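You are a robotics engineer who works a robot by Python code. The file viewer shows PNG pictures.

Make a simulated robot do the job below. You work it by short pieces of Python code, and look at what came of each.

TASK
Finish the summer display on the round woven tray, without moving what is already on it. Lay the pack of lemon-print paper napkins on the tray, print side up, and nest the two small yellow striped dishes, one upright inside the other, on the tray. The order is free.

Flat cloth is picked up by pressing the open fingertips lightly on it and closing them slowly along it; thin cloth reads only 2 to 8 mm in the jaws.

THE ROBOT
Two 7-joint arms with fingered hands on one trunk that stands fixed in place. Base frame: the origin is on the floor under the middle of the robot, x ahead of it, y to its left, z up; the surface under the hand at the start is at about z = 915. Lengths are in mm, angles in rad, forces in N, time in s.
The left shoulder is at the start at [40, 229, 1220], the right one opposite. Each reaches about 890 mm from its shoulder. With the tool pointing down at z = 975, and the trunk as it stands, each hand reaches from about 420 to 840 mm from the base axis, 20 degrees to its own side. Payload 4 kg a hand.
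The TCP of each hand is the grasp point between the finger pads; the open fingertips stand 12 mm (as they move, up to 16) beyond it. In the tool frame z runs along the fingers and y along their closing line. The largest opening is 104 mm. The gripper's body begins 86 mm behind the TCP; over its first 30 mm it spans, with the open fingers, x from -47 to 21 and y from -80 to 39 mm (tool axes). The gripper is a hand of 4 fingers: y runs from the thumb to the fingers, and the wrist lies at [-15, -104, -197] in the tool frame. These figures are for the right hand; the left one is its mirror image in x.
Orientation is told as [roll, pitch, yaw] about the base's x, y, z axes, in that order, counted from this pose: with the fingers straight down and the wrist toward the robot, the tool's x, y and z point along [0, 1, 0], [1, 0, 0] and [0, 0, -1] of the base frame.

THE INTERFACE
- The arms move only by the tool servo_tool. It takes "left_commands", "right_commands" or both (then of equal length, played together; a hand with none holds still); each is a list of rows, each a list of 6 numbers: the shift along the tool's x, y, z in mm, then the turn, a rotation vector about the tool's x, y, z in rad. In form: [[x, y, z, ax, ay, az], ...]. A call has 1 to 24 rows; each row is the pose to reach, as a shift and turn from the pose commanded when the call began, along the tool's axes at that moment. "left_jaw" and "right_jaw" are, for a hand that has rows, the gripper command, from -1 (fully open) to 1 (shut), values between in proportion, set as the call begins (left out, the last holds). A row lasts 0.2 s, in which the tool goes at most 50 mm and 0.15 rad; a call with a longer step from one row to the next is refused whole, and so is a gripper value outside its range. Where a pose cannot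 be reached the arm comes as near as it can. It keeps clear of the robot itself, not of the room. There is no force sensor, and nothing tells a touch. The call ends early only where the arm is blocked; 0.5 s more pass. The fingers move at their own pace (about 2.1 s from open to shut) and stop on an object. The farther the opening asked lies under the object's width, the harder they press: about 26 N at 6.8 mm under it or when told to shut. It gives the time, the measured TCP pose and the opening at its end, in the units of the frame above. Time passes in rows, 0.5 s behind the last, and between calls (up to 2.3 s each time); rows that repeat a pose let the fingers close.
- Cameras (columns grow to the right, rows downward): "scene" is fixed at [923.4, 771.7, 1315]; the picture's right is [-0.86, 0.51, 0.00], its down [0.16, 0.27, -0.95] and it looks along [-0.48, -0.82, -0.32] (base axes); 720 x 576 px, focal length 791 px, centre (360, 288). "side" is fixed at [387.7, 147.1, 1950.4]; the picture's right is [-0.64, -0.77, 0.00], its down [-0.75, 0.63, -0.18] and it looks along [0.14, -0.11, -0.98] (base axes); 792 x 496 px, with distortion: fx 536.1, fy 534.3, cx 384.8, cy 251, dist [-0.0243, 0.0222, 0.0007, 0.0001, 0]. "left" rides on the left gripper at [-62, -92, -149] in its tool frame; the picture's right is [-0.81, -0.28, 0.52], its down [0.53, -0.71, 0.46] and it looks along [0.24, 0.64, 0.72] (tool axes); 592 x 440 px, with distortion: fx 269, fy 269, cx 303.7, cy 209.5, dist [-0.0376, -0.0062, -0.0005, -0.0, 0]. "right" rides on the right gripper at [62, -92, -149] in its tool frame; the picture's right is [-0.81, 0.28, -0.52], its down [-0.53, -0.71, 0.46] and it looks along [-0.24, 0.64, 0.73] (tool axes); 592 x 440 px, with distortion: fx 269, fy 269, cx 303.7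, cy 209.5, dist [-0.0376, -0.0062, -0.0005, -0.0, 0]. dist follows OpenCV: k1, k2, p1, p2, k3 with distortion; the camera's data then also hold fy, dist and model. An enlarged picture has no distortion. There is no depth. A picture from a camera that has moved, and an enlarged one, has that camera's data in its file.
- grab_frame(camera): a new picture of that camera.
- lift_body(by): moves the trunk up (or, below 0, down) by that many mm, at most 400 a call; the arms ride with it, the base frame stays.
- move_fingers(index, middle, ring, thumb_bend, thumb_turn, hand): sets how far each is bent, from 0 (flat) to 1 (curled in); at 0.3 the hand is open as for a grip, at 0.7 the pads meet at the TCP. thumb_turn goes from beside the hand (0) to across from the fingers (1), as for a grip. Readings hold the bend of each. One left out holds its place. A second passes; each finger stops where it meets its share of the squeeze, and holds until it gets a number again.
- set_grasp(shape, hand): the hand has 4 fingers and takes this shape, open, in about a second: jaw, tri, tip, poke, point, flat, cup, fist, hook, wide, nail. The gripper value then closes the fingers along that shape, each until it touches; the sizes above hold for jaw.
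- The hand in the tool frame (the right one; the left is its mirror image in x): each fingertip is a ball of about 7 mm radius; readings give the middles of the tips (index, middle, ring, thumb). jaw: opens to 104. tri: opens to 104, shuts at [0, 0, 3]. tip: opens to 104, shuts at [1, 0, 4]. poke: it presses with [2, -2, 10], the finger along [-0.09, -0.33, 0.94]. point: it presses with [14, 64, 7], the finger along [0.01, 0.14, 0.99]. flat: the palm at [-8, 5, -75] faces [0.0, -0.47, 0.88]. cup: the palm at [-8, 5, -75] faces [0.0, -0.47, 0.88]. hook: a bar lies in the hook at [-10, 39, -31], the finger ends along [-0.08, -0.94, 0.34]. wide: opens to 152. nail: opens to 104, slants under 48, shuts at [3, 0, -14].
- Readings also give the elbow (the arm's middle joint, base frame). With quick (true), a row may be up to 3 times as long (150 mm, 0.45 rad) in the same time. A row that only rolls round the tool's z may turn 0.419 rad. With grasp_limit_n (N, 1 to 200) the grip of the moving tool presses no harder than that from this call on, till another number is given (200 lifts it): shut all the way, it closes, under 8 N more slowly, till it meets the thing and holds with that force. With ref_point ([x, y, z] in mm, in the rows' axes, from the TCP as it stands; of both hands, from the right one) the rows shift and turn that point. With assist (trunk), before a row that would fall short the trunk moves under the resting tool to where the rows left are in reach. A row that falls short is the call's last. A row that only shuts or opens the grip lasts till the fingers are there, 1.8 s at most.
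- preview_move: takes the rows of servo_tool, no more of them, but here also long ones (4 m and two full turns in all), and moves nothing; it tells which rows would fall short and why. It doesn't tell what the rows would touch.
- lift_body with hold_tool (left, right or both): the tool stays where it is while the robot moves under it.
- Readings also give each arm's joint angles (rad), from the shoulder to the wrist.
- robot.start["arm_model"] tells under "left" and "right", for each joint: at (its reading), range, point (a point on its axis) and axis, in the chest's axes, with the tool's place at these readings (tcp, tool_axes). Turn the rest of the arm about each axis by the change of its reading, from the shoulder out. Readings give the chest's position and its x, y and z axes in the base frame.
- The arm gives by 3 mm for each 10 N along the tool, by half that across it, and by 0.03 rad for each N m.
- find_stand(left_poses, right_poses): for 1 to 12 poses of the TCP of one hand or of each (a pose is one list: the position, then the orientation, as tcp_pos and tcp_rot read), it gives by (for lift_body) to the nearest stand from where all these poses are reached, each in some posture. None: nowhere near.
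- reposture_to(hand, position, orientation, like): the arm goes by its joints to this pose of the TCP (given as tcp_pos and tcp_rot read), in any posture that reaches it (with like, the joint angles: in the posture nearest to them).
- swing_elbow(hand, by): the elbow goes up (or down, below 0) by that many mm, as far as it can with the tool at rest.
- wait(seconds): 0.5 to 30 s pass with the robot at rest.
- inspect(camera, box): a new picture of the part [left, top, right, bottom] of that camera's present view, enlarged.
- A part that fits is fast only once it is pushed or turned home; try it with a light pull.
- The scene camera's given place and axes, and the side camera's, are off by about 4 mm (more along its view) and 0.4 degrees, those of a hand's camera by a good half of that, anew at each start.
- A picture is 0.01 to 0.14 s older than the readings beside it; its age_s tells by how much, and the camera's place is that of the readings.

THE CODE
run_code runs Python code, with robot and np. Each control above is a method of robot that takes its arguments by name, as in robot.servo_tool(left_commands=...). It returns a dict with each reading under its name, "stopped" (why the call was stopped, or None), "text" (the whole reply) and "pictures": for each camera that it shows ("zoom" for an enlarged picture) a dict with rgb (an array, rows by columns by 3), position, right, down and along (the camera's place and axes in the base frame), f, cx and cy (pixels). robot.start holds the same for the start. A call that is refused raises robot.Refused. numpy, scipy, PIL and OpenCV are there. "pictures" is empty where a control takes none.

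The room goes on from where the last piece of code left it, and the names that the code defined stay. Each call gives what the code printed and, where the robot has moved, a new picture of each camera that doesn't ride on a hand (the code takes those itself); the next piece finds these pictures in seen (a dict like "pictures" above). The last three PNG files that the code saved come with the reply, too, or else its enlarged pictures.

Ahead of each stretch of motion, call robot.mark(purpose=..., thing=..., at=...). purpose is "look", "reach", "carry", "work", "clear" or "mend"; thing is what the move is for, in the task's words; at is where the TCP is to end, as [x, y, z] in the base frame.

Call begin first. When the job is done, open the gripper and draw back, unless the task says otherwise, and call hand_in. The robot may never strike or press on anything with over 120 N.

Request:
begin()

```text
The code runs in /workdir/runs/start0.
time: 0.0
left_tcp_pos: [516.0, 225.2, 1181.2]
left_tcp_rot: [0.002, 0.001, -0.001]
left_width: 103.8
left_shape: jaw
left_bend: [0.3, 0.3, 0.3, 0.3, 0.97]
left_fingertips: [[-6.2, 58.1, 3.1], [10.7, 58.2, 3.9], [28.4, 60.0, -0.1], [0.5, -59.1, 2.4]]
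left_joint angles: [1.497, 0.899, -0.939, 2.07, 1.196, -1.787, 0.986]
left_elbow: [272.5, 483.2, 1218.0]
right_tcp_pos: [508.0, -241.7, 1209.8]
right_tcp_rot: [-0.003, 0.0, -0.003]
right_width: 103.8
right_shape: jaw
right_bend: [0.3, 0.3, 0.3, 0.3, 0.97]
right_fingertips: [[6.7, 57.7, 3.1], [-11.2, 59.3, 3.9], [-28.4, 59.0, 0.3], [-0.8, -58.3, 1.8]]
right_joint angles: [1.576, 0.93, -0.941, 2.042, -1.874, 1.806, -2.187]
right_elbow: [267.6, -487.1, 1240.8]
trunk travel left (down, up): [-425.0, 82.0]
chest position: [16.7, 0.9, 1218.8]
chest axes: [[0.9999, -0.0002, -0.0136], [0.0002, 1.0, 0.0], [0.0136, 0.0, 0.9999]]
at 0 s; pictures: scene, side
```

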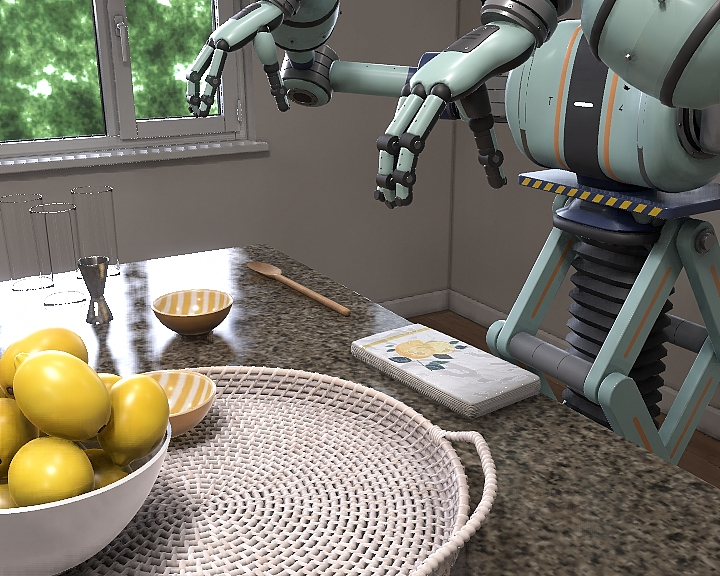

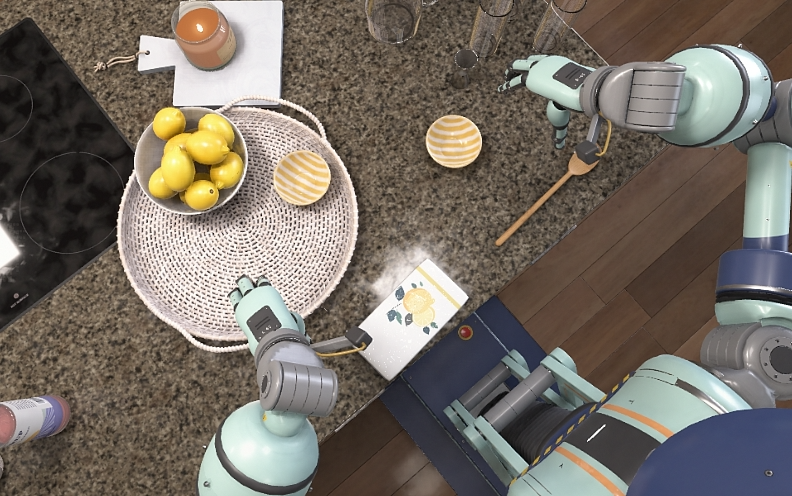

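```python
from PIL import Image
import cv2
print(robot.start.keys())
for k,v in robot.start['pictures'].items():
    print(k, {a:(b if a!='rgb' else b.shape) for a,b in v.items()})
print(robot.start['arm_model'])
def save(p,name): Image.fromarray(np.asarray(p['rgb']).astype(np.uint8)).save(name)
z1=robot.inspect(camera='side',box=[330,230,510,410])['pictures']['zoom']; save(z1,'z1.png')
z2=robot.inspect(camera='side',box=[250,90,510,230])['pictures']['zoom']; save(z2,'z2.png')
z3=robot.inspect(camera='scene',box=[330,290,570,450])['pictures']['zoom']; save(z3,'z3.png')
print({a:(b if a!='rgb' else b.shape) for a,b in z1.items()})
```

```text
dict_keys(['stopped', 'text', 'time', 'left_tcp_pos', 'left_tcp_rot', 'left_width', 'left_shape', 'left_bend', 'left_fingertips', 'left_joint angles', 'left_elbow', 'right_tcp_pos', 'right_tcp_rot', 'right_width', 'right_shape', 'right_bend', 'right_fingertips', 'right_joint angles', 'right_elbow', 'trunk travel left (down, up)', 'chest position', 'chest axes', 'pictures', 'arm_model'])
scene {'position': array([ 923.4,  771.7, 1315. ]), 'right': array([-0.8614,  0.5079,  0.    ]), 'down': array([ 0.1619,  0.2747, -0.9478]), 'along': array([-0.4814, -0.8165, -0.3189]), 'f': 791.3, 'cx': 360.0, 'cy': 288.0, 'age_s': 0.092, 'rgb': (576, 720, 3)}
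right {'position': array([ 418.4, -178.6, 1362.3]), 'right': array([ 0.2739, -0.8099,  0.5187]), 'down': array([-0.7146, -0.5323, -0.4538]), 'along': array([ 0.6437, -0.2464, -0.7246]), 'f': 269.0, 'cx': 303.7, 'cy': 209.5, 'fy': 269.0, 'dist': array([-0.0376, -0.0062, -0.0005, -0.    ,  0.    ]), 'model': 'radial', 'age_s': 0.038, 'rgb': (440, 592, 3)}
left {'position': array([ 423.4,  160. , 1329.4]), 'right': array([-0.2771, -0.8093, -0.5179]), 'down': array([-0.7118,  0.5349, -0.455 ]), 'along': array([ 0.6454,  0.2426, -0.7243]), 'f': 269.0, 'cx': 303.7, 'cy': 209.5, 'fy': 269.0, 'dist': array([-0.0376, -0.0062, -0.0005, -0.    ,  0.    ]), 'model': 'radial', 'age_s': 0.025, 'rgb': (440, 592, 3)}
side {'position': array([ 387.7,  147.1, 1950.4]), 'right': array([-0.6418, -0.7668,  0.    ]), 'down': array([-0.7546,  0.6316, -0.1783]), 'along': array([ 0.1367, -0.1144, -0.984 ]), 'f': 536.1, 'cx': 384.8, 'cy': 251.0, 'fy': 534.3, 'dist': array([-0.0243,  0.0222,  0.0007,  0.0001,  0.    ]), 'model': 'radial', 'age_s': 0.074, 'rgb': (496, 792, 3)}
{'left': {'at': [1.49697, 0.89919, -0.93916, 2.07066, 1.1959, -1.78669, 0.98646], 'range': [[-1.15192, 2.96706], [-0.40143, 2.56563], [-2.56563, 2.56563], [0.03491, 2.51327], [-2.86234, 2.86234], [-2.00713, 2.00713], [-3.00197, 3.00197]], 'point': [[23.4, 157.9, 0.7], [23.4, 228.9, 0.7], [87.6, 309.8, -3.2], [257.7, 483.3, 4.5], [313.0, 414.5, 62.2], [374.5, 239.5, 169.9], [408.8, 239.5, 126.9]], 'axis': [[0.0, -1.0, 0.0], [0.0603, 0.0, 0.9982], [-0.6212, -0.7828, 0.0375], [0.4127, -0.3674, -0.8335], [-0.287, 0.816, -0.5018], [-0.6533, -0.5499, -0.5205], [-0.6229, -0.0004, 0.7823]], 'slides': [False, False, False, False, False, False, False], 'tcp': [484.2, 224.6, -24.5], 'tool_axes': [[0.0014, 1.0, 0.0017], [0.9996, -0.0014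, 0.0267], [0.0267, 0.0016, -0.9996]]}, 'right': {'at': [1.57656, 0.92991, -0.94073, 2.04186, -1.87501, 1.80659, -2.18777], 'range': [[-1.15192, 2.96706], [-0.40143, 2.56563], [-2.56563, 2.56563], [0.03491, 2.51327], [-2.86234, 2.86234], [-2.00713, 2.00713], [-3.00197, 3.00197]], 'point': [[23.4, -157.9, 0.7], [23.4, -228.9, 0.7], [85.2, -311.7, 1.9], [248.7, -490.3, 23.0], [303.5, -425.2, 85.2], [366.9, -254.8, 199.1], [401.2, -255.0, 156.0]], 'axis': [[0.0, -1.0, 0.0], [0.0194, 0.0, -0.9998], [0.5978, -0.8015, 0.0116], [-0.4878, -0.3523, 0.7987], [0.2955, 0.7943, 0.5308], [-0.6376, 0.5777, -0.5096], [0.6228, -0.0029, -0.7824]], 'slides': [False, False, False, False, False, False, False], 'tcp': [476.6, -240.5, 4.6], 'tool_axes': [[0.001, 1.0, -0.0029], [0.9996, -0.001, 0.0265], [0.0265, -0.0029, -0.9996]]}}
{'position': array([ 387.7,  147.1, 1950.4]), 'right': array([-0.6418, -0.7668,  0.    ]), 'down': array([-0.7546,  0.6316, -0.1783]), 'along': array([ 0.1367, -0.1144, -0.984 ]), 'f': 1475.2, 'cx': 298.8, 'cy': 58.0, 'age_s': 0.074, 'rgb': (498, 792, 3)}
at 0 s; pictures: z1.png, z2.png, z3.png
```

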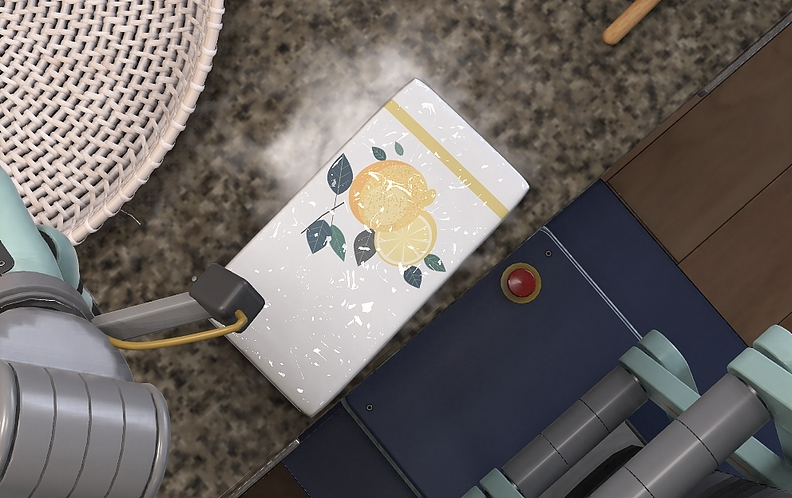

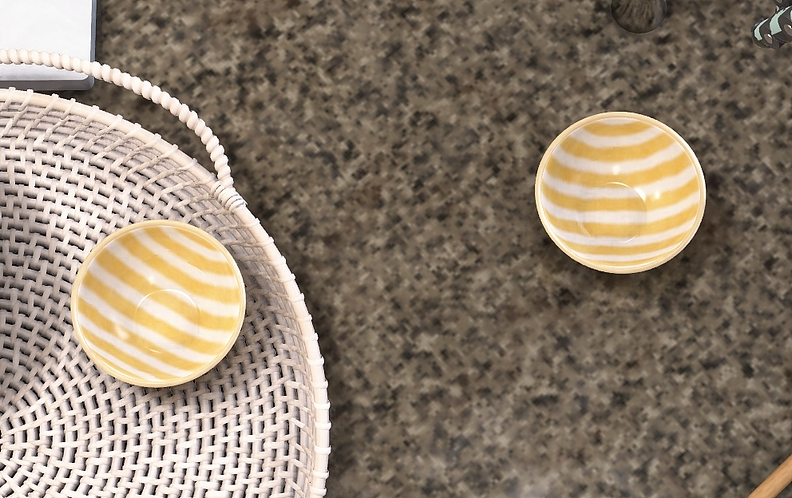

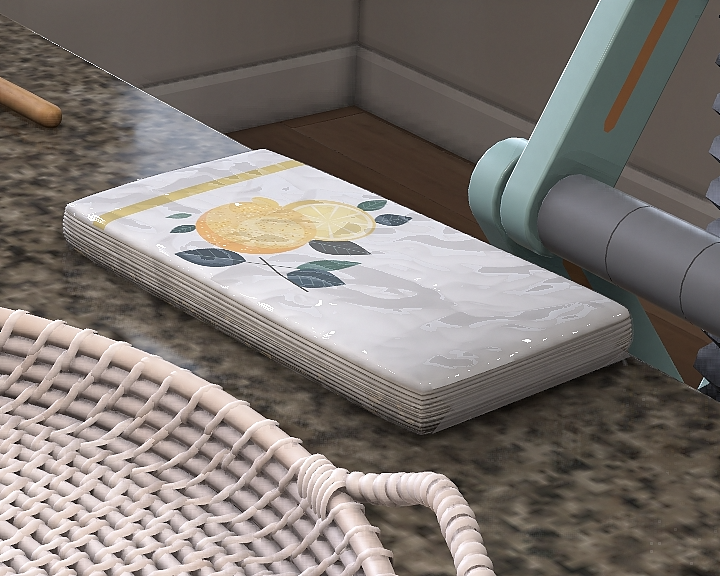

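```python
z4=robot.inspect(camera='scene',box=[130,270,250,366])['pictures']['zoom']; save(z4,'z4.png')
z5=robot.inspect(camera='scene',box=[120,350,240,446])['pictures']['zoom']; save(z5,'z5.png')
P0=robot.start['pictures']
im=np.hstack([P0['left']['rgb'],P0['right']['rgb']]); Image.fromarray(im).save('hands.png')
def ray(p,u,v):
    f=p['f']; fy=p.get('fy',f)
    if 'dist' in p and p['dist'] is not None:
        K=np.array([[f,0,p['cx']],[0,fy,p['cy']],[0,0,1.]])
        x,y=cv2.undistortPoints(np.array([[[u,v]]],float),K,np.array(p['dist'],float))[0,0]
    else: x,y=(u-p['cx'])/f,(v-p['cy'])/fy
    d=np.array(p['along'])+x*np.array(p['right'])+y*np.array(p['down'])
    return np.array(p['position'],float),d/np.linalg.norm(d)
def onz(p,u,v,z):
    o,d=ray(p,u,v); return o+d*(z-o[2])/d[2]
def tri(*obs):
    A=np.zeros((3,3));b=np.zeros(3);L=[]
    for p,u,v in obs:
        o,d=ray(p,u,v);M=np.eye(3)-np.outer(d,d);A+=M;b+=M@o;L.append((o,M))
    X=np.linalg.solve(A,b); return X,[round(float(np.linalg.norm(M@(X-o))),1) for o,M in L]
def proj(p,X):
    X=np.atleast_2d(np.array(X,float))-np.array(p['position'])
    c=np.stack([X@p['right'],X@p['down'],X@p['along']],1)
    f=p['f']; fy=p.get('fy',f)
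    K=np.array([[f,0,p['cx']],[0,fy,p['cy']],[0,0,1.]])
    d=np.array(p['dist'],float) if p.get('dist') is not None else np.zeros(5)
    return cv2.projectPoints(c,np.zeros(3),np.zeros(3),K,d)[0][:,0]
np.set_printoptions(precision=1,suppress=True)
print('napkin corners')
for a,b in [((416,78),(65,206)),((530,186),(263,149)),((311,416),(630,312))]:
    print(tri((z1,*a),(z3,*b)))
for uv in [(421,393),(65,206),(263,149),(630,312)]: print(onz(z3,*uv,937))
for uv in [(421,433),(630,357),(64,236)]: print(onz(z3,*uv,915))
```

```text
napkin corners
(array([465.7, -24.9, 933.5]), [0.2, 0.2])
(array([358. , -35.8, 934.3]), [0.2, 0.2])
(array([337.6, 178.3, 936.4]), [1.4, 1.4])
[447.8 191.1 937. ]
[469.9 -17.8 937. ]
[362.2 -30.1 937. ]
[339.7 178.4 937. ]
[439.3 181.9 915. ]
[333.4 173.9 915. ]
[460.5 -35.3 915. ]
at 0 s; pictures: z4.png, z5.png, hands.png
```

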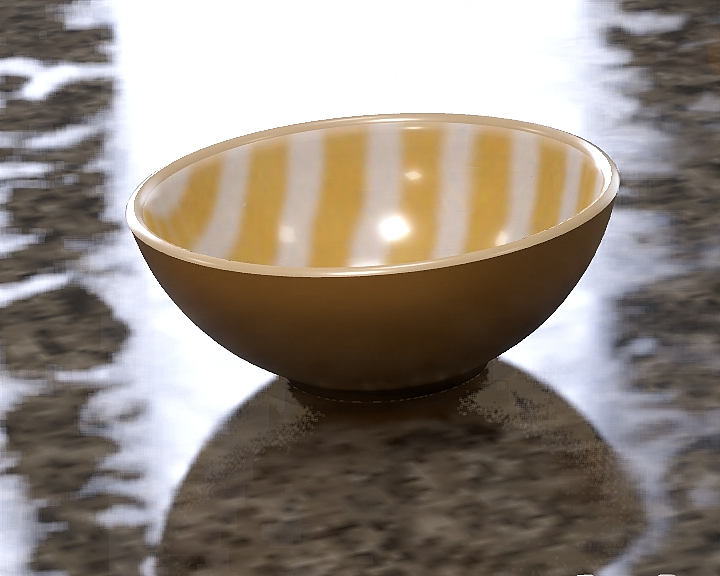

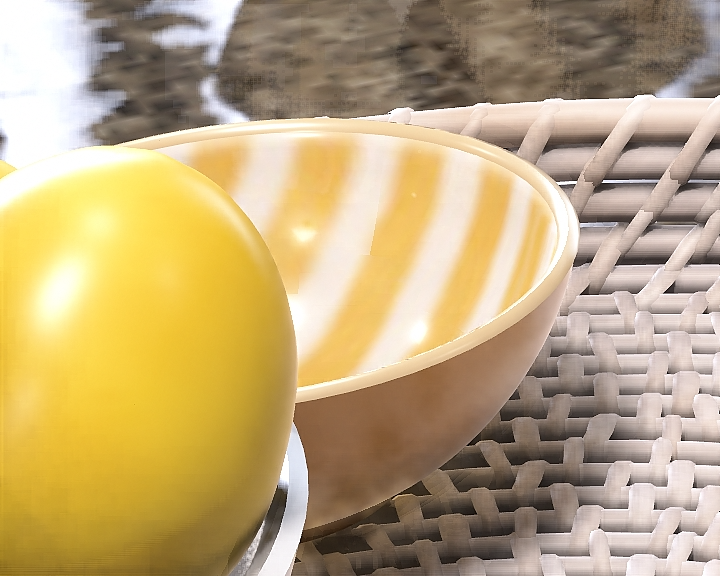

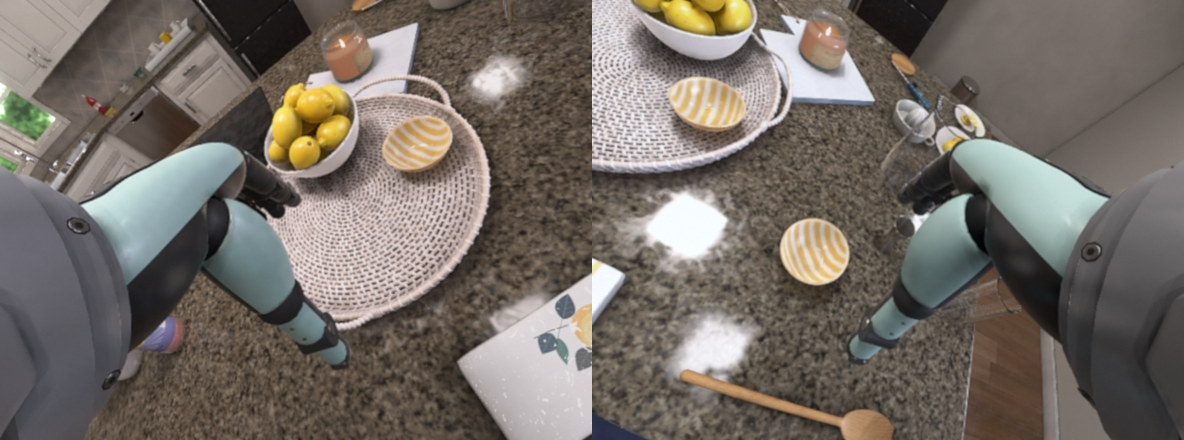

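```python
from scipy.optimize import least_squares
def fitcirc(obs,x0,fixz=None):
    def res(q):
        cx,cy,r=q[:3]; z=q[3] if fixz is None else fixz
        out=[]
        t=np.linspace(0,2*np.pi,1441)
        C=np.stack([cx+r*np.cos(t),cy+r*np.sin(t),np.full_like(t,z)],1)
        for p,pts in obs:
            uv=proj(p,C); 
            scale=np.linalg.norm(np.array([cx,cy,z])-p['position'])/p['f']
            for a in pts:
                a=np.array(a,float)
                s=uv[1:]-uv[:-1]; tt=np.clip(((a-uv[:-1])*s).sum(1)/(s*s).sum(1),0,1)
                d=np.linalg.norm(uv[:-1]+s*tt[:,None]-a,axis=1)
                out.append(d.min()*scale)
        return np.array(out)
    r=least_squares(res,x0 if fixz is None else x0[:3],diff_step=1e-4)
    return r.x,np.abs(r.fun).max()
A=fitcirc([(z2,[(535,190),(706,193),(620,112),(622,273),(560,134),(681,135),(561,250),(681,250)]),(z4,[(126,215),(620,180),(420,113),(330,277),(200,262),(500,252),(250,131),(550,129)])],[570,-200,50,955]);print(A)
B=fitcirc([(z2,[(71,303),(245,303),(158,220),(158,387),(97,245),(219,244),(97,362),(220,362)]),(z5,[(579,232),(300,118),(200,127),(450,133),(400,376),(500,334),(530,165)])],[700,50,50,960]);print(B)
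S0=P0['side'];C0=P0['scene']
T=fitcirc([(S0,[(118,228),(358,222),(240,340),(250,107),(330,293),(150,305),(330,148)]),(C0,[(250,366),(330,375),(400,398),(468,480),(450,545),(200,367)])],[680,200,220,960]);print(T)
Lb=fitcirc([(S0,[(135,162),(248,160),(190,215),(152,200),(232,200),(150,122)]),(C0,[(171,430),(140,475),(70,505),(10,516)])],[800,200,100,1020]);print(Lb)
for uv in [(466,57),(394,15),(492,15)]: print(onz(S0,*uv,1000))
print(tri((S0,466,58),(C0,93,260)))
z6=robot.inspect(camera='side',box=[100,90,380,360])['pictures']['zoom']; save(z6,'z6.png')
z7=robot.inspect(camera='scene',box=[150,340,510,576])['pictures']['zoom']; save(z7,'z7.png')
z8=robot.inspect(camera='right',box=[170,200,280,300])['pictures']['zoom']; save(z8,'z8.png')
```

```text
(array([ 607.1, -213.3,   55. ,  956.1]), np.float64(1.481295768202572))
(array([735.5,  62.7,  54.9, 968.3]), np.float64(1.540622610442538))
(array([753.3, 206.6, 227.6, 957.6]), np.float64(3.139196987441872))
(array([ 873.2,  198.2,  105.9, 1023.2]), np.float64(4.136627893982051))
[ 712.7 -329.9 1000. ]
[ 871.5 -281.4 1000. ]
[ 747.8 -429.6 1000. ]
(array([ 708.7, -326.7, 1001.7]), [1.8, 1.8])
at 0 s; pictures: z6.png, z7.png, z8.png
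```

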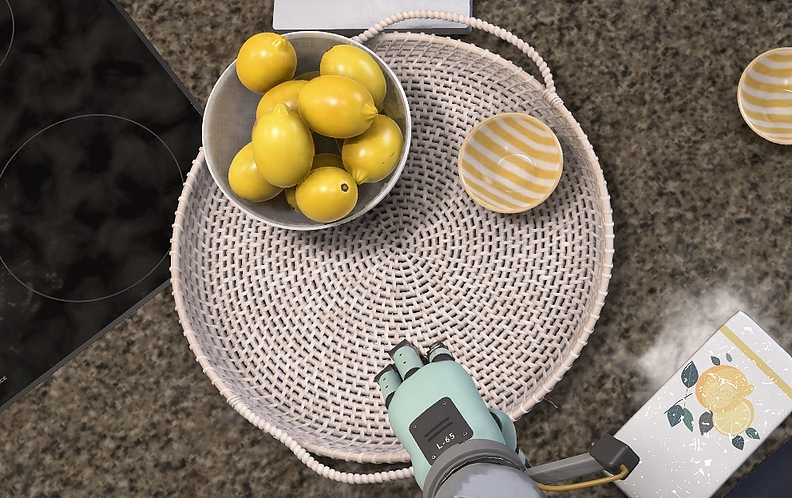

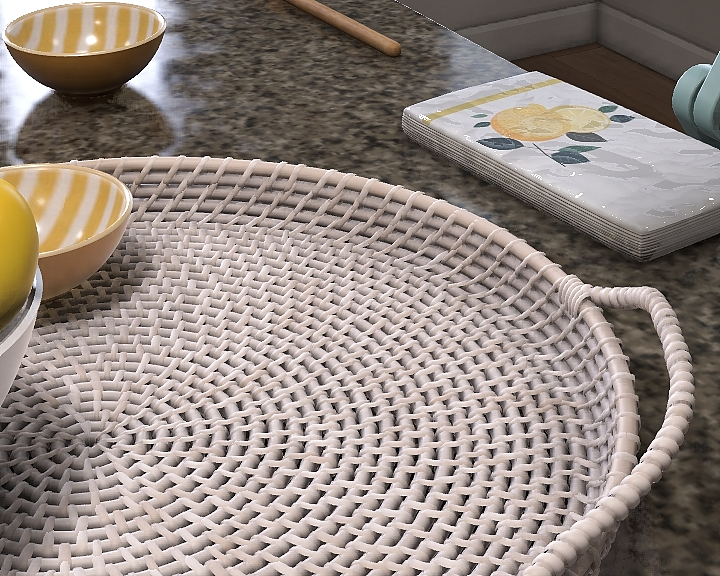

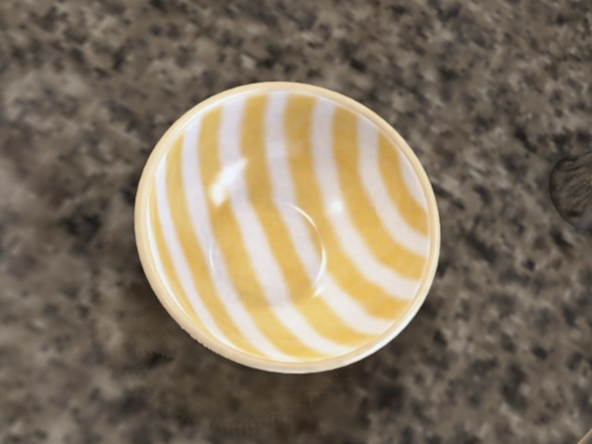

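```python
ptsA8=[(135,215),(440,236),(280,82),(295,373),(175,125),(395,128),(400,331),(180,327)]
print(fitcirc([(z8,ptsA8)],[607,-213,55,956],fixz=957))
print(fitcirc([(z8,ptsA8)],[607,-213,55,956]))
z9=robot.inspect(camera='right',box=[60,55,170,150])['pictures']['zoom']; save(z9,'z9.png')
z10=robot.inspect(camera='left',box=[365,100,475,190])['pictures']['zoom']; save(z10,'z10.png')
z11=robot.inspect(camera='left',box=[430,240,592,440])['pictures']['zoom']; save(z11,'z11.png')
from scipy.spatial.transform import Rotation as Rot, Slerp
R0=np.array([[0,1,0],[1,0,0],[0,0,-1.]]).T
def Rof(rpy): return Rot.from_euler('xyz',rpy).as_matrix()@R0
def rpyof(R): return Rot.from_matrix(R@R0.T).as_euler('xyz')
cmd={h:(np.array(robot.start[h+'_tcp_pos'],float),Rof(robot.start[h+'_tcp_rot'])) for h in ('left','right')}
def rows_for(h,poses):
    p0,Rc=cmd[h]
    return [list(map(float,np.r_[Rc.T@(np.array(p)-p0),Rot.from_matrix(Rc.T@R).as_rotvec()])) for p,R in poses]
def prev(h,poses):
    r=robot.preview_move(**{h+'_commands':rows_for(h,poses)}); print(r['text'])
d=np.radians
for yaw in (0,15,25,35):
    print('yaw',yaw)
    prev('right',[([607,-213,1040],Rof([0,0,d(yaw)])),([607,-213,955],Rof([0,0,d(yaw)])),([607,-213,1040],Rof([0,0,d(yaw)])),([735,63,1040],Rof([0,0,d(yaw)])),([735,63,975],Rof([0,0,d(yaw)]))])
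prev('left',[([402,77,1020],Rof([0,0,d(5.6)])),([402,77,927],Rof([0,0,d(5.6)])),([402,77,1020],Rof([0,0,d(5.6)])),([660,250,1020],Rof([0,0,d(-20)])),([660,250,940],Rof([0,0,d(-20)]))])
```

```text
(array([ 613.2, -216.4,   55.4]), np.float64(0.6748942379288635))
(array([ 414.9, -177.9,   -1. , 1369.5]), np.float64(0.025337299091247427))
yaw 0
every row is in reach
right fingertips at the last pose, as now bent (base frame): [[792.0, 70.0, 973.0], [793.0, 53.0, 972.0], [793.0, 36.0, 976.0], [675.0, 64.0, 974.0]]
yaw 15
every row is in reach
right fingertips at the last pose, as now bent (base frame): [[789.0, 85.0, 973.0], [794.0, 69.0, 972.0], [799.0, 53.0, 976.0], [677.0, 49.0, 974.0]]
yaw 25
every row is in reach
right fingertips at the last pose, as now bent (base frame): [[784.0, 94.0, 973.0], [793.0, 79.0, 972.0], [800.0, 64.0, 976.0], [681.0, 39.0, 974.0]]
yaw 35
right hand would fall short: row 4, 5 (row 4: joint 7 at its end (1 is at the shoulder); short by 32.0 mm and 0.0 rad; another posture of the arm reaches the last pose; with assist the robot looks for a place from which the rows are in reach)
right fingertips at the last pose, as now bent (base frame): [[778.0, 103.0, 973.0], [789.0, 89.0, 972.0], [799.0, 75.0, 976.0], [686.0, 30.0, 974.0]]
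every row is in reach
left fingertips at the last pose, as now bent (base frame): [[711.0, 224.0, 938.0], [718.0, 240.0, 937.0], [725.0, 256.0, 941.0], [604.0, 270.0, 939.0]]
at 0 s; pictures: scene, side, z9.png, z10.png, z11.png
```

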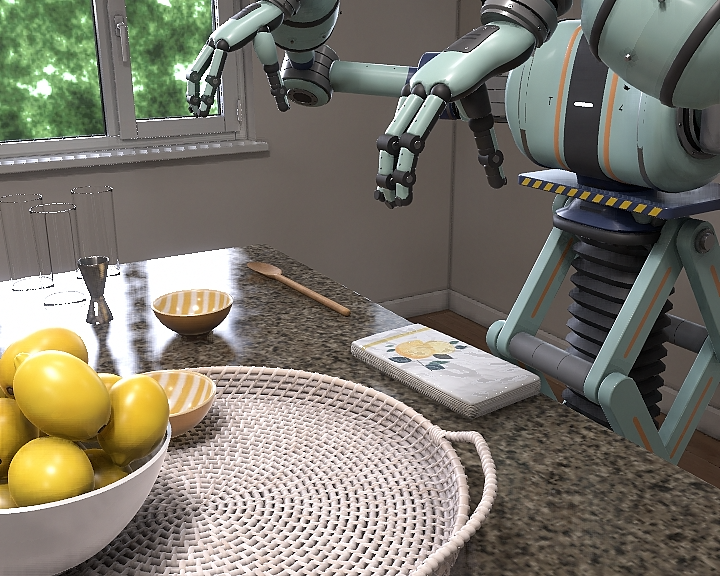

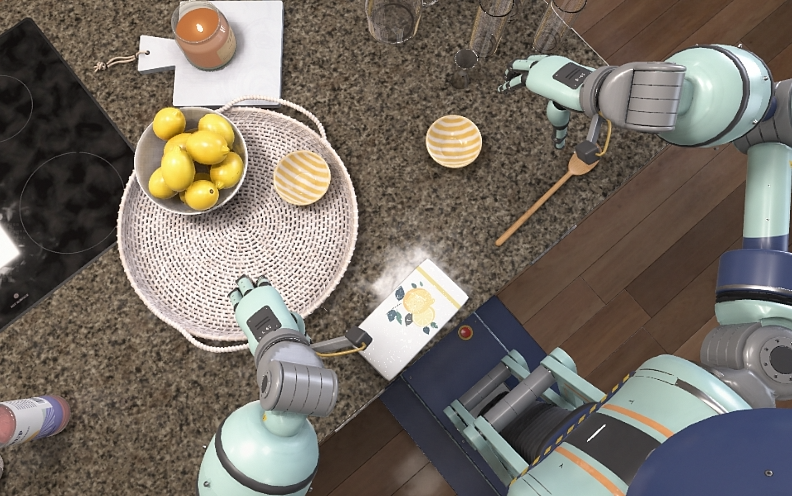

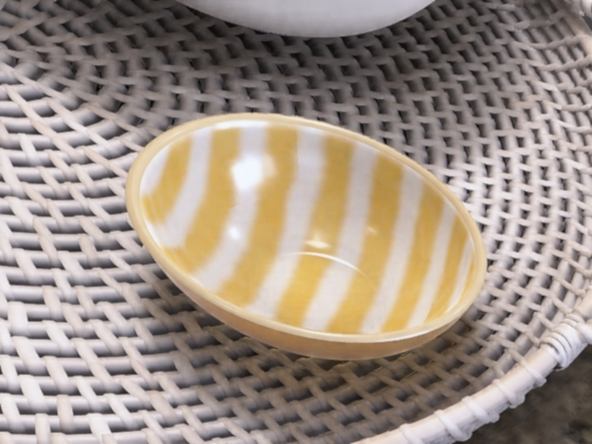

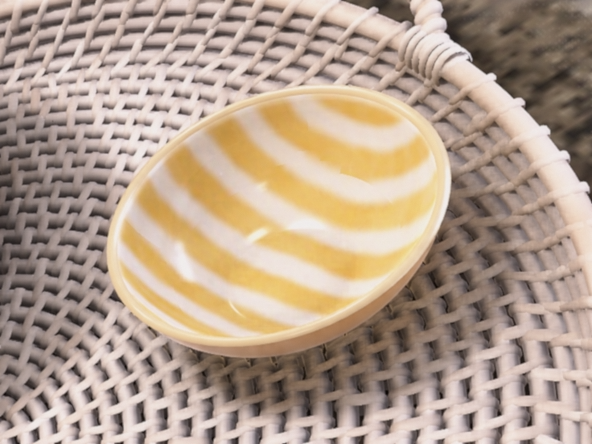

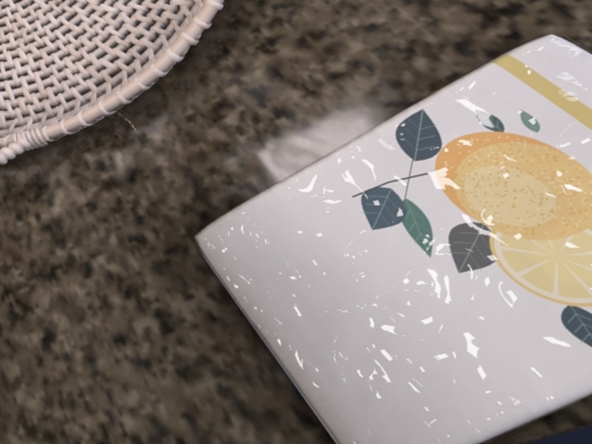

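```python
ptsB9=[(126,190),(487,268),(240,113),(370,343),(330,126),(430,180),(180,280),(270,326),(150,143),(450,318)]
ptsB10=[(107,255),(452,175),(330,85),(235,347),(200,123),(410,110),(400,282),(140,318),(320,329),(140,175)]
print(fitcirc([(z9,ptsB9)],[735,63,55,968],fixz=968))
print(fitcirc([(z10,ptsB10)],[735,63,55,968],fixz=968))
print(fitcirc([(z9,ptsB9),(z10,ptsB10)],[735,63,55,968]))
print('napkin L cam',onz(z11,196,238,935),onz(z11,553,35,935))
print('side',onz(z1,416,78,935),onz(z1,530,186,935),onz(z1,311,416,935))
print('tray centre',tri((z6,397,246),(z7,92,441)))
for uv in [(200,226),(300,236),(420,262),(520,320),(565,400),(555,470)]:
    X=onz(z7,*uv,927); print(X,np.hypot(X[0]-753,X[1]-207))
print('counter edge',[onz(z1,*uv,915) for uv in [(600,180),(343,398),(450,310),(230,492)]])
z12=robot.inspect(camera='left',box=[240,130,500,340])['pictures']['zoom']; save(z12,'z12.png')
z13=robot.inspect(camera='scene',box=[370,120,520,240])['pictures']['zoom']; save(z13,'z13.png')
z14=robot.inspect(camera='scene',box=[170,10,320,130])['pictures']['zoom']; save(z14,'z14.png')
```

```text
(array([741.8,  61. ,  54.9]), np.float64(2.002194085514172))
(array([733.2,  58.9,  54.4]), np.float64(0.7394904113690047))
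(array([736.5,  59.2,  54.4, 969.9]), np.float64(5.036733215080272))
napkin L cam [443.4 184.1 935. ] [465.  -28.5 935. ]
side [465.4 -24.6 935. ] [357.9 -35.5 935. ] [336.6 179.3 935. ]
tray centre (array([753.5, 210.6, 928.7]), [1.2, 1.2])
[634.3  47.5 927. ] 198.85733159776436
[593.   85.4 927. ] 200.95212694307355
[552.7 143.  927. ] 210.27624993289058
[541.1 217.8 927. ] 212.20466779712945
[562.5 285.  927. ] 205.81408976350872
[595.9 324.8 927. ] 196.35316217649344
counter edge [array([328.9, -79.7, 915. ]), array([330.7, 155.4, 915. ]), array([328.5,  60.2, 915. ]), array([332.4, 254.2, 915. ])]
at 0 s; pictures: z12.png, z13.png, z14.png
```

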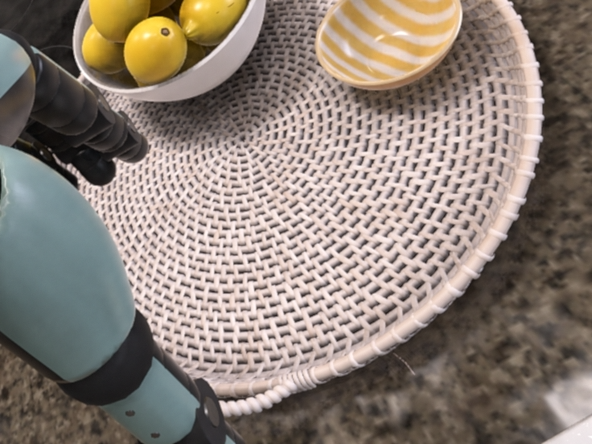

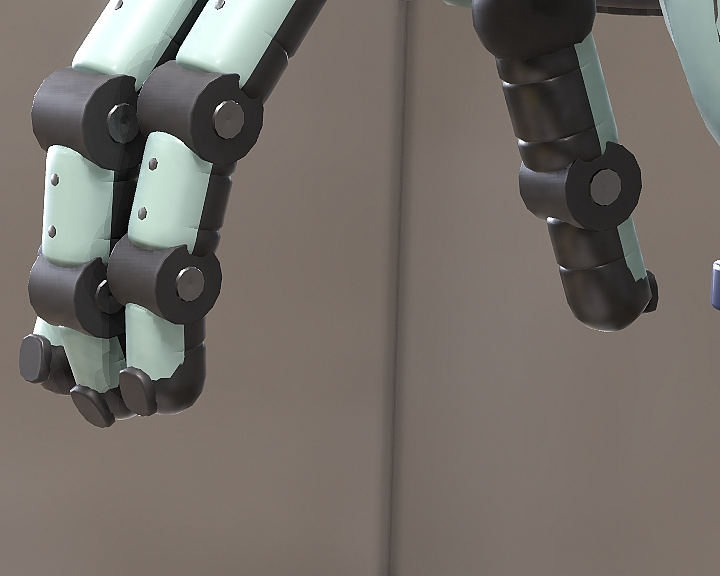

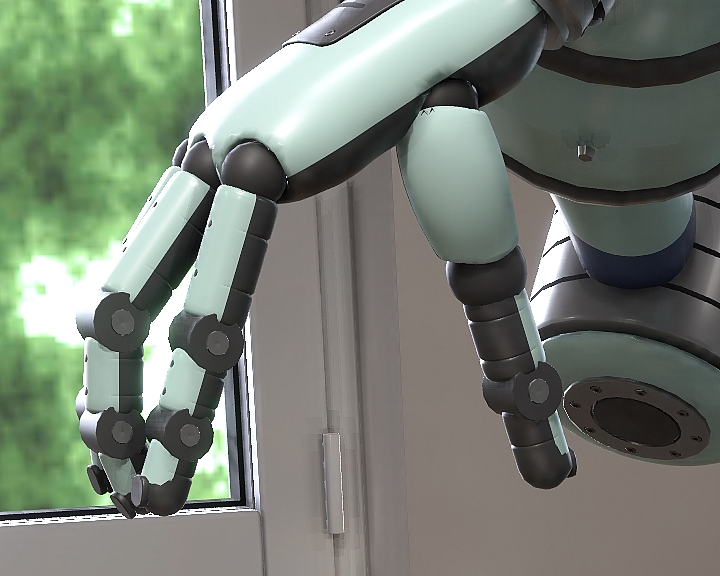

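```python
def bez(ctrl,t):
    c=[np.array(x,float)[None,:]*np.ones((len(t),1)) for x in ctrl]
    while len(c)>1: c=[(1-t)[:,None]*a+t[:,None]*b for a,b in zip(c[:-1],c[1:])]
    return c[0]
def path(h,ctrl,R1,n,rot=(0,0.8)):
    p0,Rc=cmd[h]
    C=bez([p0]+list(ctrl),np.linspace(0,1,400))
    s=np.r_[0,np.cumsum(np.linalg.norm(np.diff(C,axis=0),axis=1))]
    u=np.arange(1,n+1)/n; e=0.25*u+0.75*(3*u**2-2*u**3)
    P=np.stack([np.interp(e*s[-1],s,C[:,i]) for i in range(3)],1)
    w=np.clip((e-rot[0])/(rot[1]-rot[0]),0,1); w=0.5*w+0.5*(3*w**2-2*w**3)
    Rs=Slerp([0,1],Rot.from_matrix([Rc,R1]))(w).as_matrix()
    return list(zip(P,Rs))
def show(r,h):
    print('stopped',r['stopped'],'t',r['time'])
    for k in ('tcp_pos','tcp_rot','width','fingertips','bend','joint angles'): print(k,r.get(h+'_'+k))
def go(h,poses,jaw=None,**kw):
    global last
    a={h+'_commands':rows_for(h,poses)}
    if jaw is not None: a[h+'_jaw']=float(jaw)
    r=robot.servo_tool(**a,**kw); last=r
    cmd[h]=(np.array(poses[-1][0],float),poses[-1][1])
    show(r,h)
    if r['stopped']: print(r['text'])
    return r
def pic(cam): 
    r=robot.grab_frame(camera=cam); return r['pictures'][cam]
def zoom(cam,box,name):
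    z=robot.inspect(camera=cam,box=box)['pictures']['zoom']; save(z,name); return z
Rg=Rof([0,0,d(5.7)])
G=np.array([401,75,931.])-4*Rg[:,0]
poses=path('left',[[460,150,1140],[G[0],G[1],1090],[G[0],G[1],1030],G],Rg,14)
print(np.array([p for p,R in poses]))
prev('left',poses)
robot.mark(purpose='reach',thing='pack of lemon-print paper napkins',at=[float(x) for x in G])
r=robot.set_grasp(shape='wide',hand='left'); show(r,'left')
r=go('left',poses,jaw=-0.8)
save(pic('left'),'l.png')
za=zoom('scene',[330,270,570,450],'za.png')
```

```text
[[ 510.6  217.9 1177.2]
 [ 501.4  205.7 1170.3]
 [ 489.3  189.4 1160.7]
 [ 475.   170.1 1148.5]
 [ 459.3  149.  1133.4]
 [ 443.2  127.3 1115. ]
 [ 428.2  107.1 1092.6]
 [ 415.8   90.5 1066. ]
 [ 407.7   79.5 1036.5]
 [ 403.5   73.9 1006.9]
 [ 401.9   71.7  980.1]
 [ 401.5   71.1  957.7]
 [ 401.4   71.   941. ]
 [ 401.4   71.   931. ]]
every row is in reach
left fingertips at the last pose, as now bent (base frame): [[459.0, 71.0, 928.0], [458.0, 88.0, 927.0], [457.0, 105.0, 931.0], [342.0, 65.0, 929.0]]
stopped None t 0.9
tcp_pos [516.1, 224.2, 1179.0]
tcp_rot [0.002, 0.002, -0.001]
width 149.8
fingertips [[-5.9, 81.9, -13.4], [11.1, 80.0, -10.8], [28.6, 79.8, -13.4], [0.1, -82.9, -13.7]]
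bend [0.15, 0.18, 0.16, 0.0, 1.0]
joint angles [1.494, 0.901, -0.939, 2.073, 1.196, -1.785, 0.986]
stopped None t 4.8
tcp_pos [400.2, 72.0, 932.1]
tcp_rot [0.0, 0.001, 0.101]
width 136.7
fingertips [[-5.9, 75.1, -8.1], [11.3, 74.8, -6.4], [28.7, 75.8, -10.3], [-0.2, -76.0, -7.6]]
bend [0.2, 0.21, 0.19, 0.0, 1.0]
joint angles [1.393, 0.555, -1.735, 2.398, 0.667, -1.758, 1.925]
at 5 s; pictures: scene, side, l.png, za.png
```

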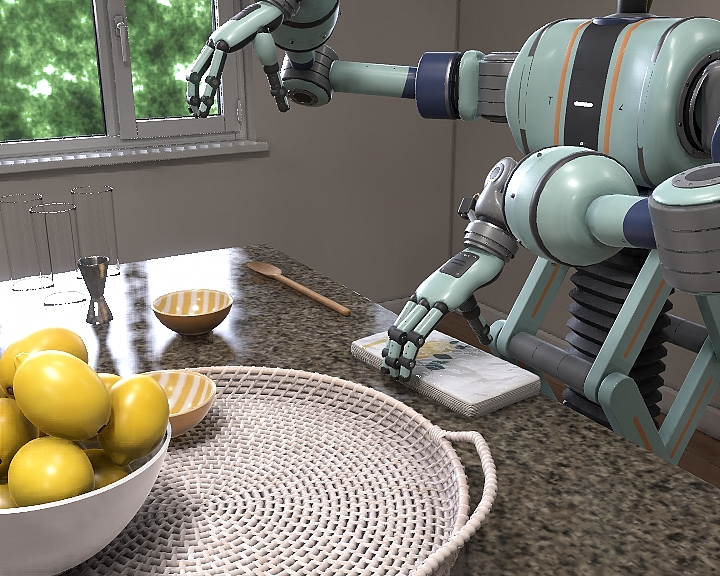

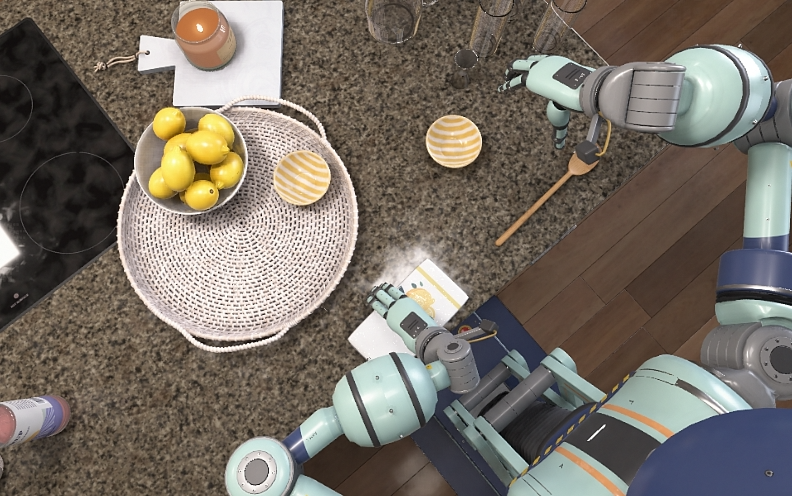

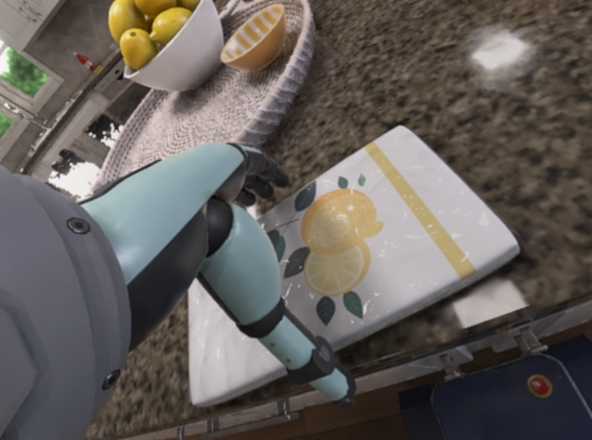

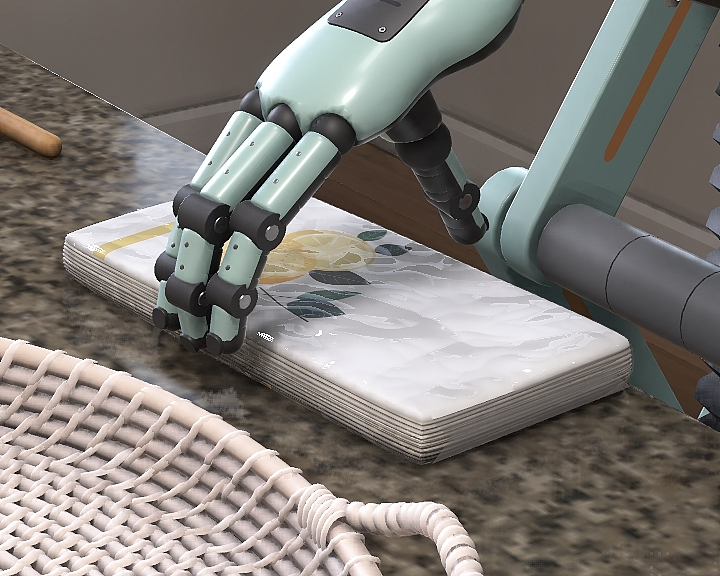

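```python
Lp=pic('left')
for z in (932,935,938):
    a,b,c=[onz(Lp,*uv,z) for uv in [(402,125),(520,248),(192,405)]]
    print(z,a,b,c,np.linalg.norm(a-b),np.linalg.norm(b-c))
print(tri((Lp,402,125),(z1,416,78),(z3,65,206)),tri((Lp,520,248),(z1,530,186),(z3,263,149)),tri((Lp,192,405),(z1,311,416),(z3,630,312)))
def tips(r,h):
    p=np.array(r[h+'_tcp_pos']);R=Rof(r[h+'_tcp_rot']); return p+np.array(r[h+'_fingertips'])@R.T
T=tips(last,'left');print(T); print(proj(za,T)); print(proj(Lp,T))
zb=zoom('left',[180,120,420,420],'zb.png')
print(proj(zb,T))
```

```text
932 [466.2 -27.2 932. ] [356.8 -38.  932. ] [336.3 177.3 932. ] 109.91133977954897 216.2017468148546
935 [463.1 -26.6 935. ] [355.9 -37.2 935. ] [335.9 173.7 935. ] 107.68641387308038 211.82519323560655
938 [460. -26. 938.] [355.1 -36.4 938. ] [335.4 170.1 938. ] 105.46148796661174 207.44863965635844
(array([465.3, -26. , 933. ]), [1.0, 1.1, 0.2]) (array([357.2, -36.8, 933.5]), [1.1, 1.2, 0.4]) (array([336.6, 177.1, 934.2]), [1.6, 2.2, 1.8])
[[475.5  73.7 940.1]
 [473.5  90.8 938.4]
 [472.7 108.2 942.3]
 [324.6  64.1 939.8]]
[[172.1 310.8]
 [200.9 330. ]
 [228.5 337.1]
 [466.7 226.9]]
[[280.3 178.5]
 [265.6 191.1]
 [246.8 199.2]
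 [339.8 386.4]]
[[268.   85.2]
 [246.8 103.3]
 [219.8 114.9]
 [354.3 388.3]]
at 5 s; pictures: zb.png
```

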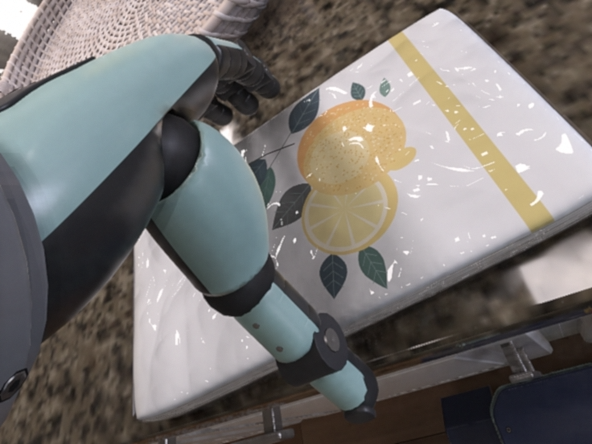

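```python
G2=G+np.array([1,0,-5.])
robot.mark(purpose='reach',thing='pack of lemon-print paper napkins',at=[float(x) for x in G2])
r=go('left',[(G2,Rg)]*5,jaw=1,grasp_limit_n=14)
print(tips(r,'left'))
zb=zoom('left',[180,120,420,420],'zb.png')
za=zoom('scene',[330,270,570,450],'za.png')
```

```text
stopped None t 6.3
tcp_pos [401.7, 71.5, 926.6]
tcp_rot [-0.001, -0.003, 0.101]
width 115.8
fingertips [[-5.8, 63.2, 0.9], [11.4, 59.5, 2.1], [27.7, 58.7, -0.2], [-0.3, -67.8, -3.7]]
bend [0.27, 0.3, 0.31, 0.03, 1.0]
joint angles [1.386, 0.555, -1.742, 2.393, 0.648, -1.754, 1.925]
[[465.2  72.1 925.9]
 [459.8  88.8 924.7]
 [457.3 105.  926.9]
 [334.3  64.4 930.1]]
at 6 s; pictures: scene, side, zb.png, za.png
```

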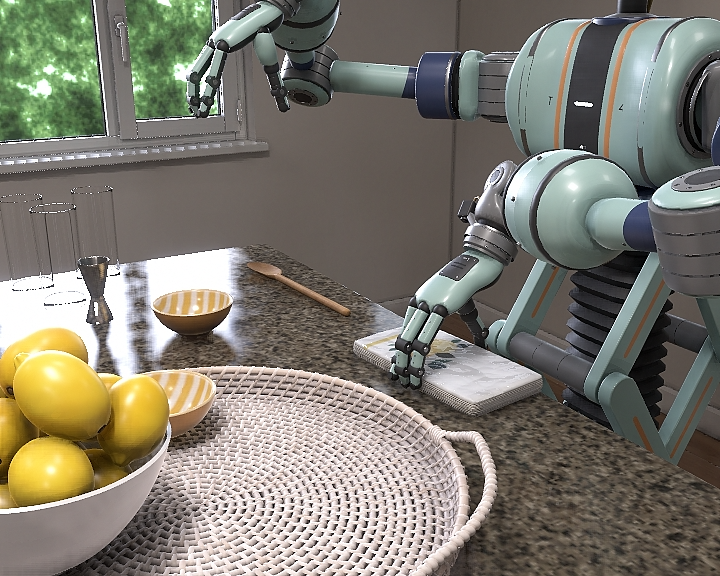

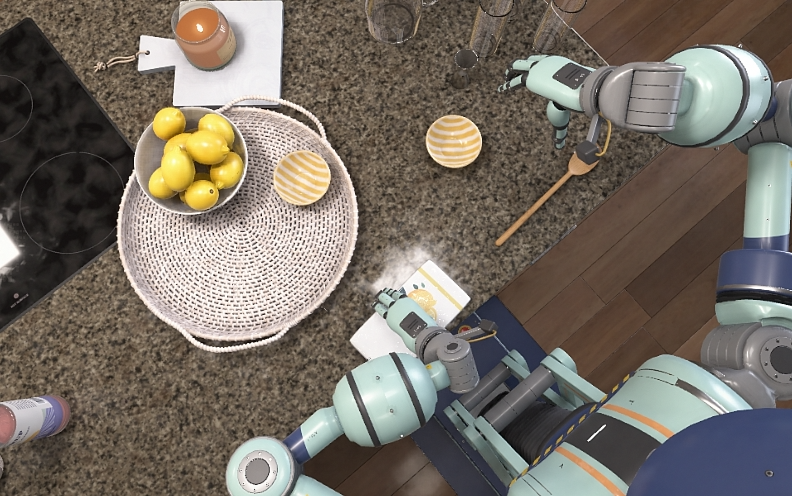

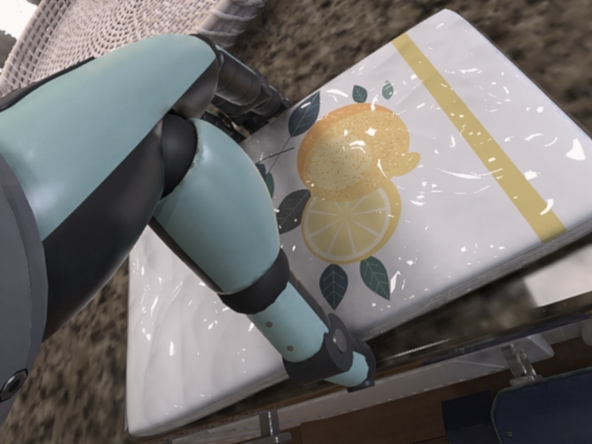

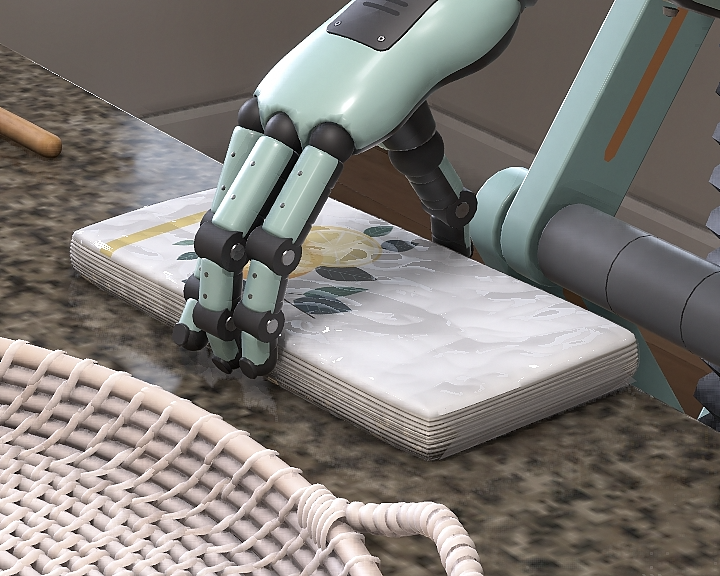

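```python
r=robot.grab_frame(camera='left'); print(r['text'])
Lp=r['pictures']['left']
zb=zoom('left',[290,330,390,420],'zb.png')
za=zoom('scene',[380,300,510,404],'za.png')
zc=zoom('left',[210,140,320,230],'zc.png')
```

```text
taken
at 6 s; pictures: zb.png, za.png, zc.png
```

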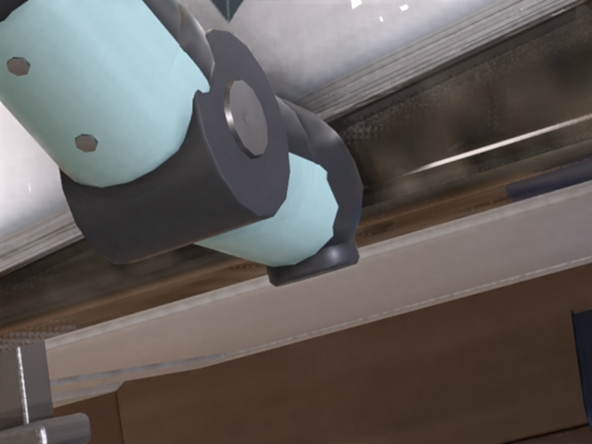

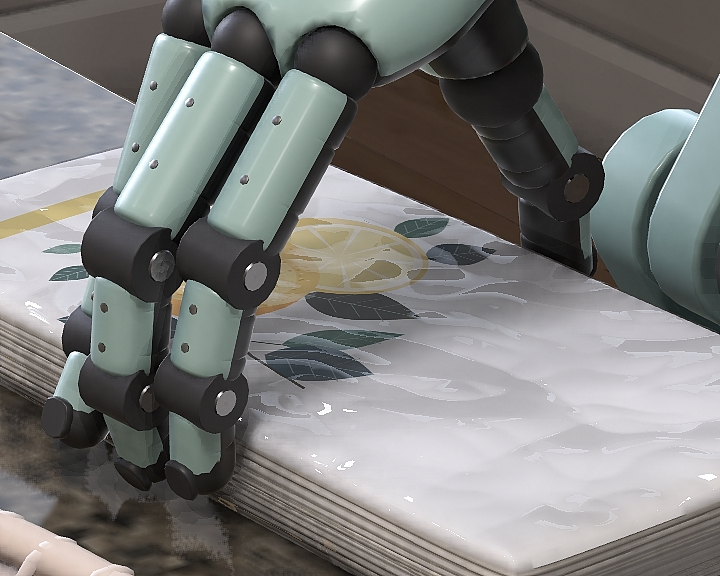

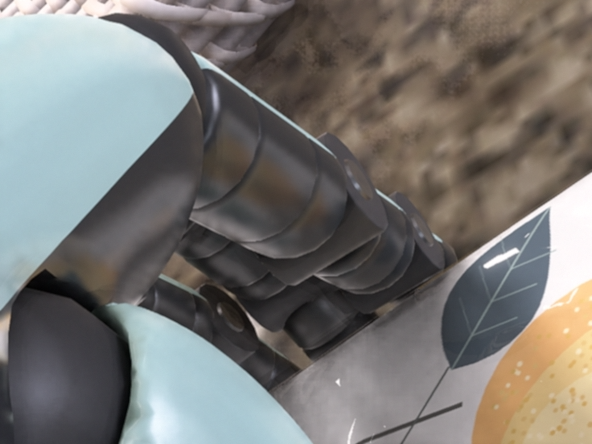

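```python
Rp=Rof([0,0,d(-28)])
robot.mark(purpose='carry',thing='pack of lemon-print paper napkins',at=[672,247,941])
poses=[(G2+np.array([x,y,z]),Rg) for x,y,z in [(0,0,4),(0,0,12),(2,1,24),(6,4,38),(10,7,48)]]
r=go('left',poses)
print(tips(r,'left'))
Lp=pic('left');save(Lp,'l.png')
za=zoom('scene',[310,250,570,450],'za.png')
```

```text
stopped None t 7.8
tcp_pos [411.2, 78.1, 974.8]
tcp_rot [0.0, 0.002, 0.101]
width 110.7
fingertips [[-6.0, 63.3, 0.0], [11.1, 62.6, 2.9], [26.8, 60.9, -1.0], [-1.2, -64.2, -1.5]]
bend [0.26, 0.29, 0.29, 0.38, 0.97]
joint angles [1.475, 0.59, -1.646, 2.414, 0.799, -1.765, 1.876]
[[474.8  78.5 974.7]
 [472.4  95.5 971.8]
 [469.1 110.9 975.7]
 [347.5  70.4 976.4]]
at 8 s; pictures: scene, side, l.png, za.png
```

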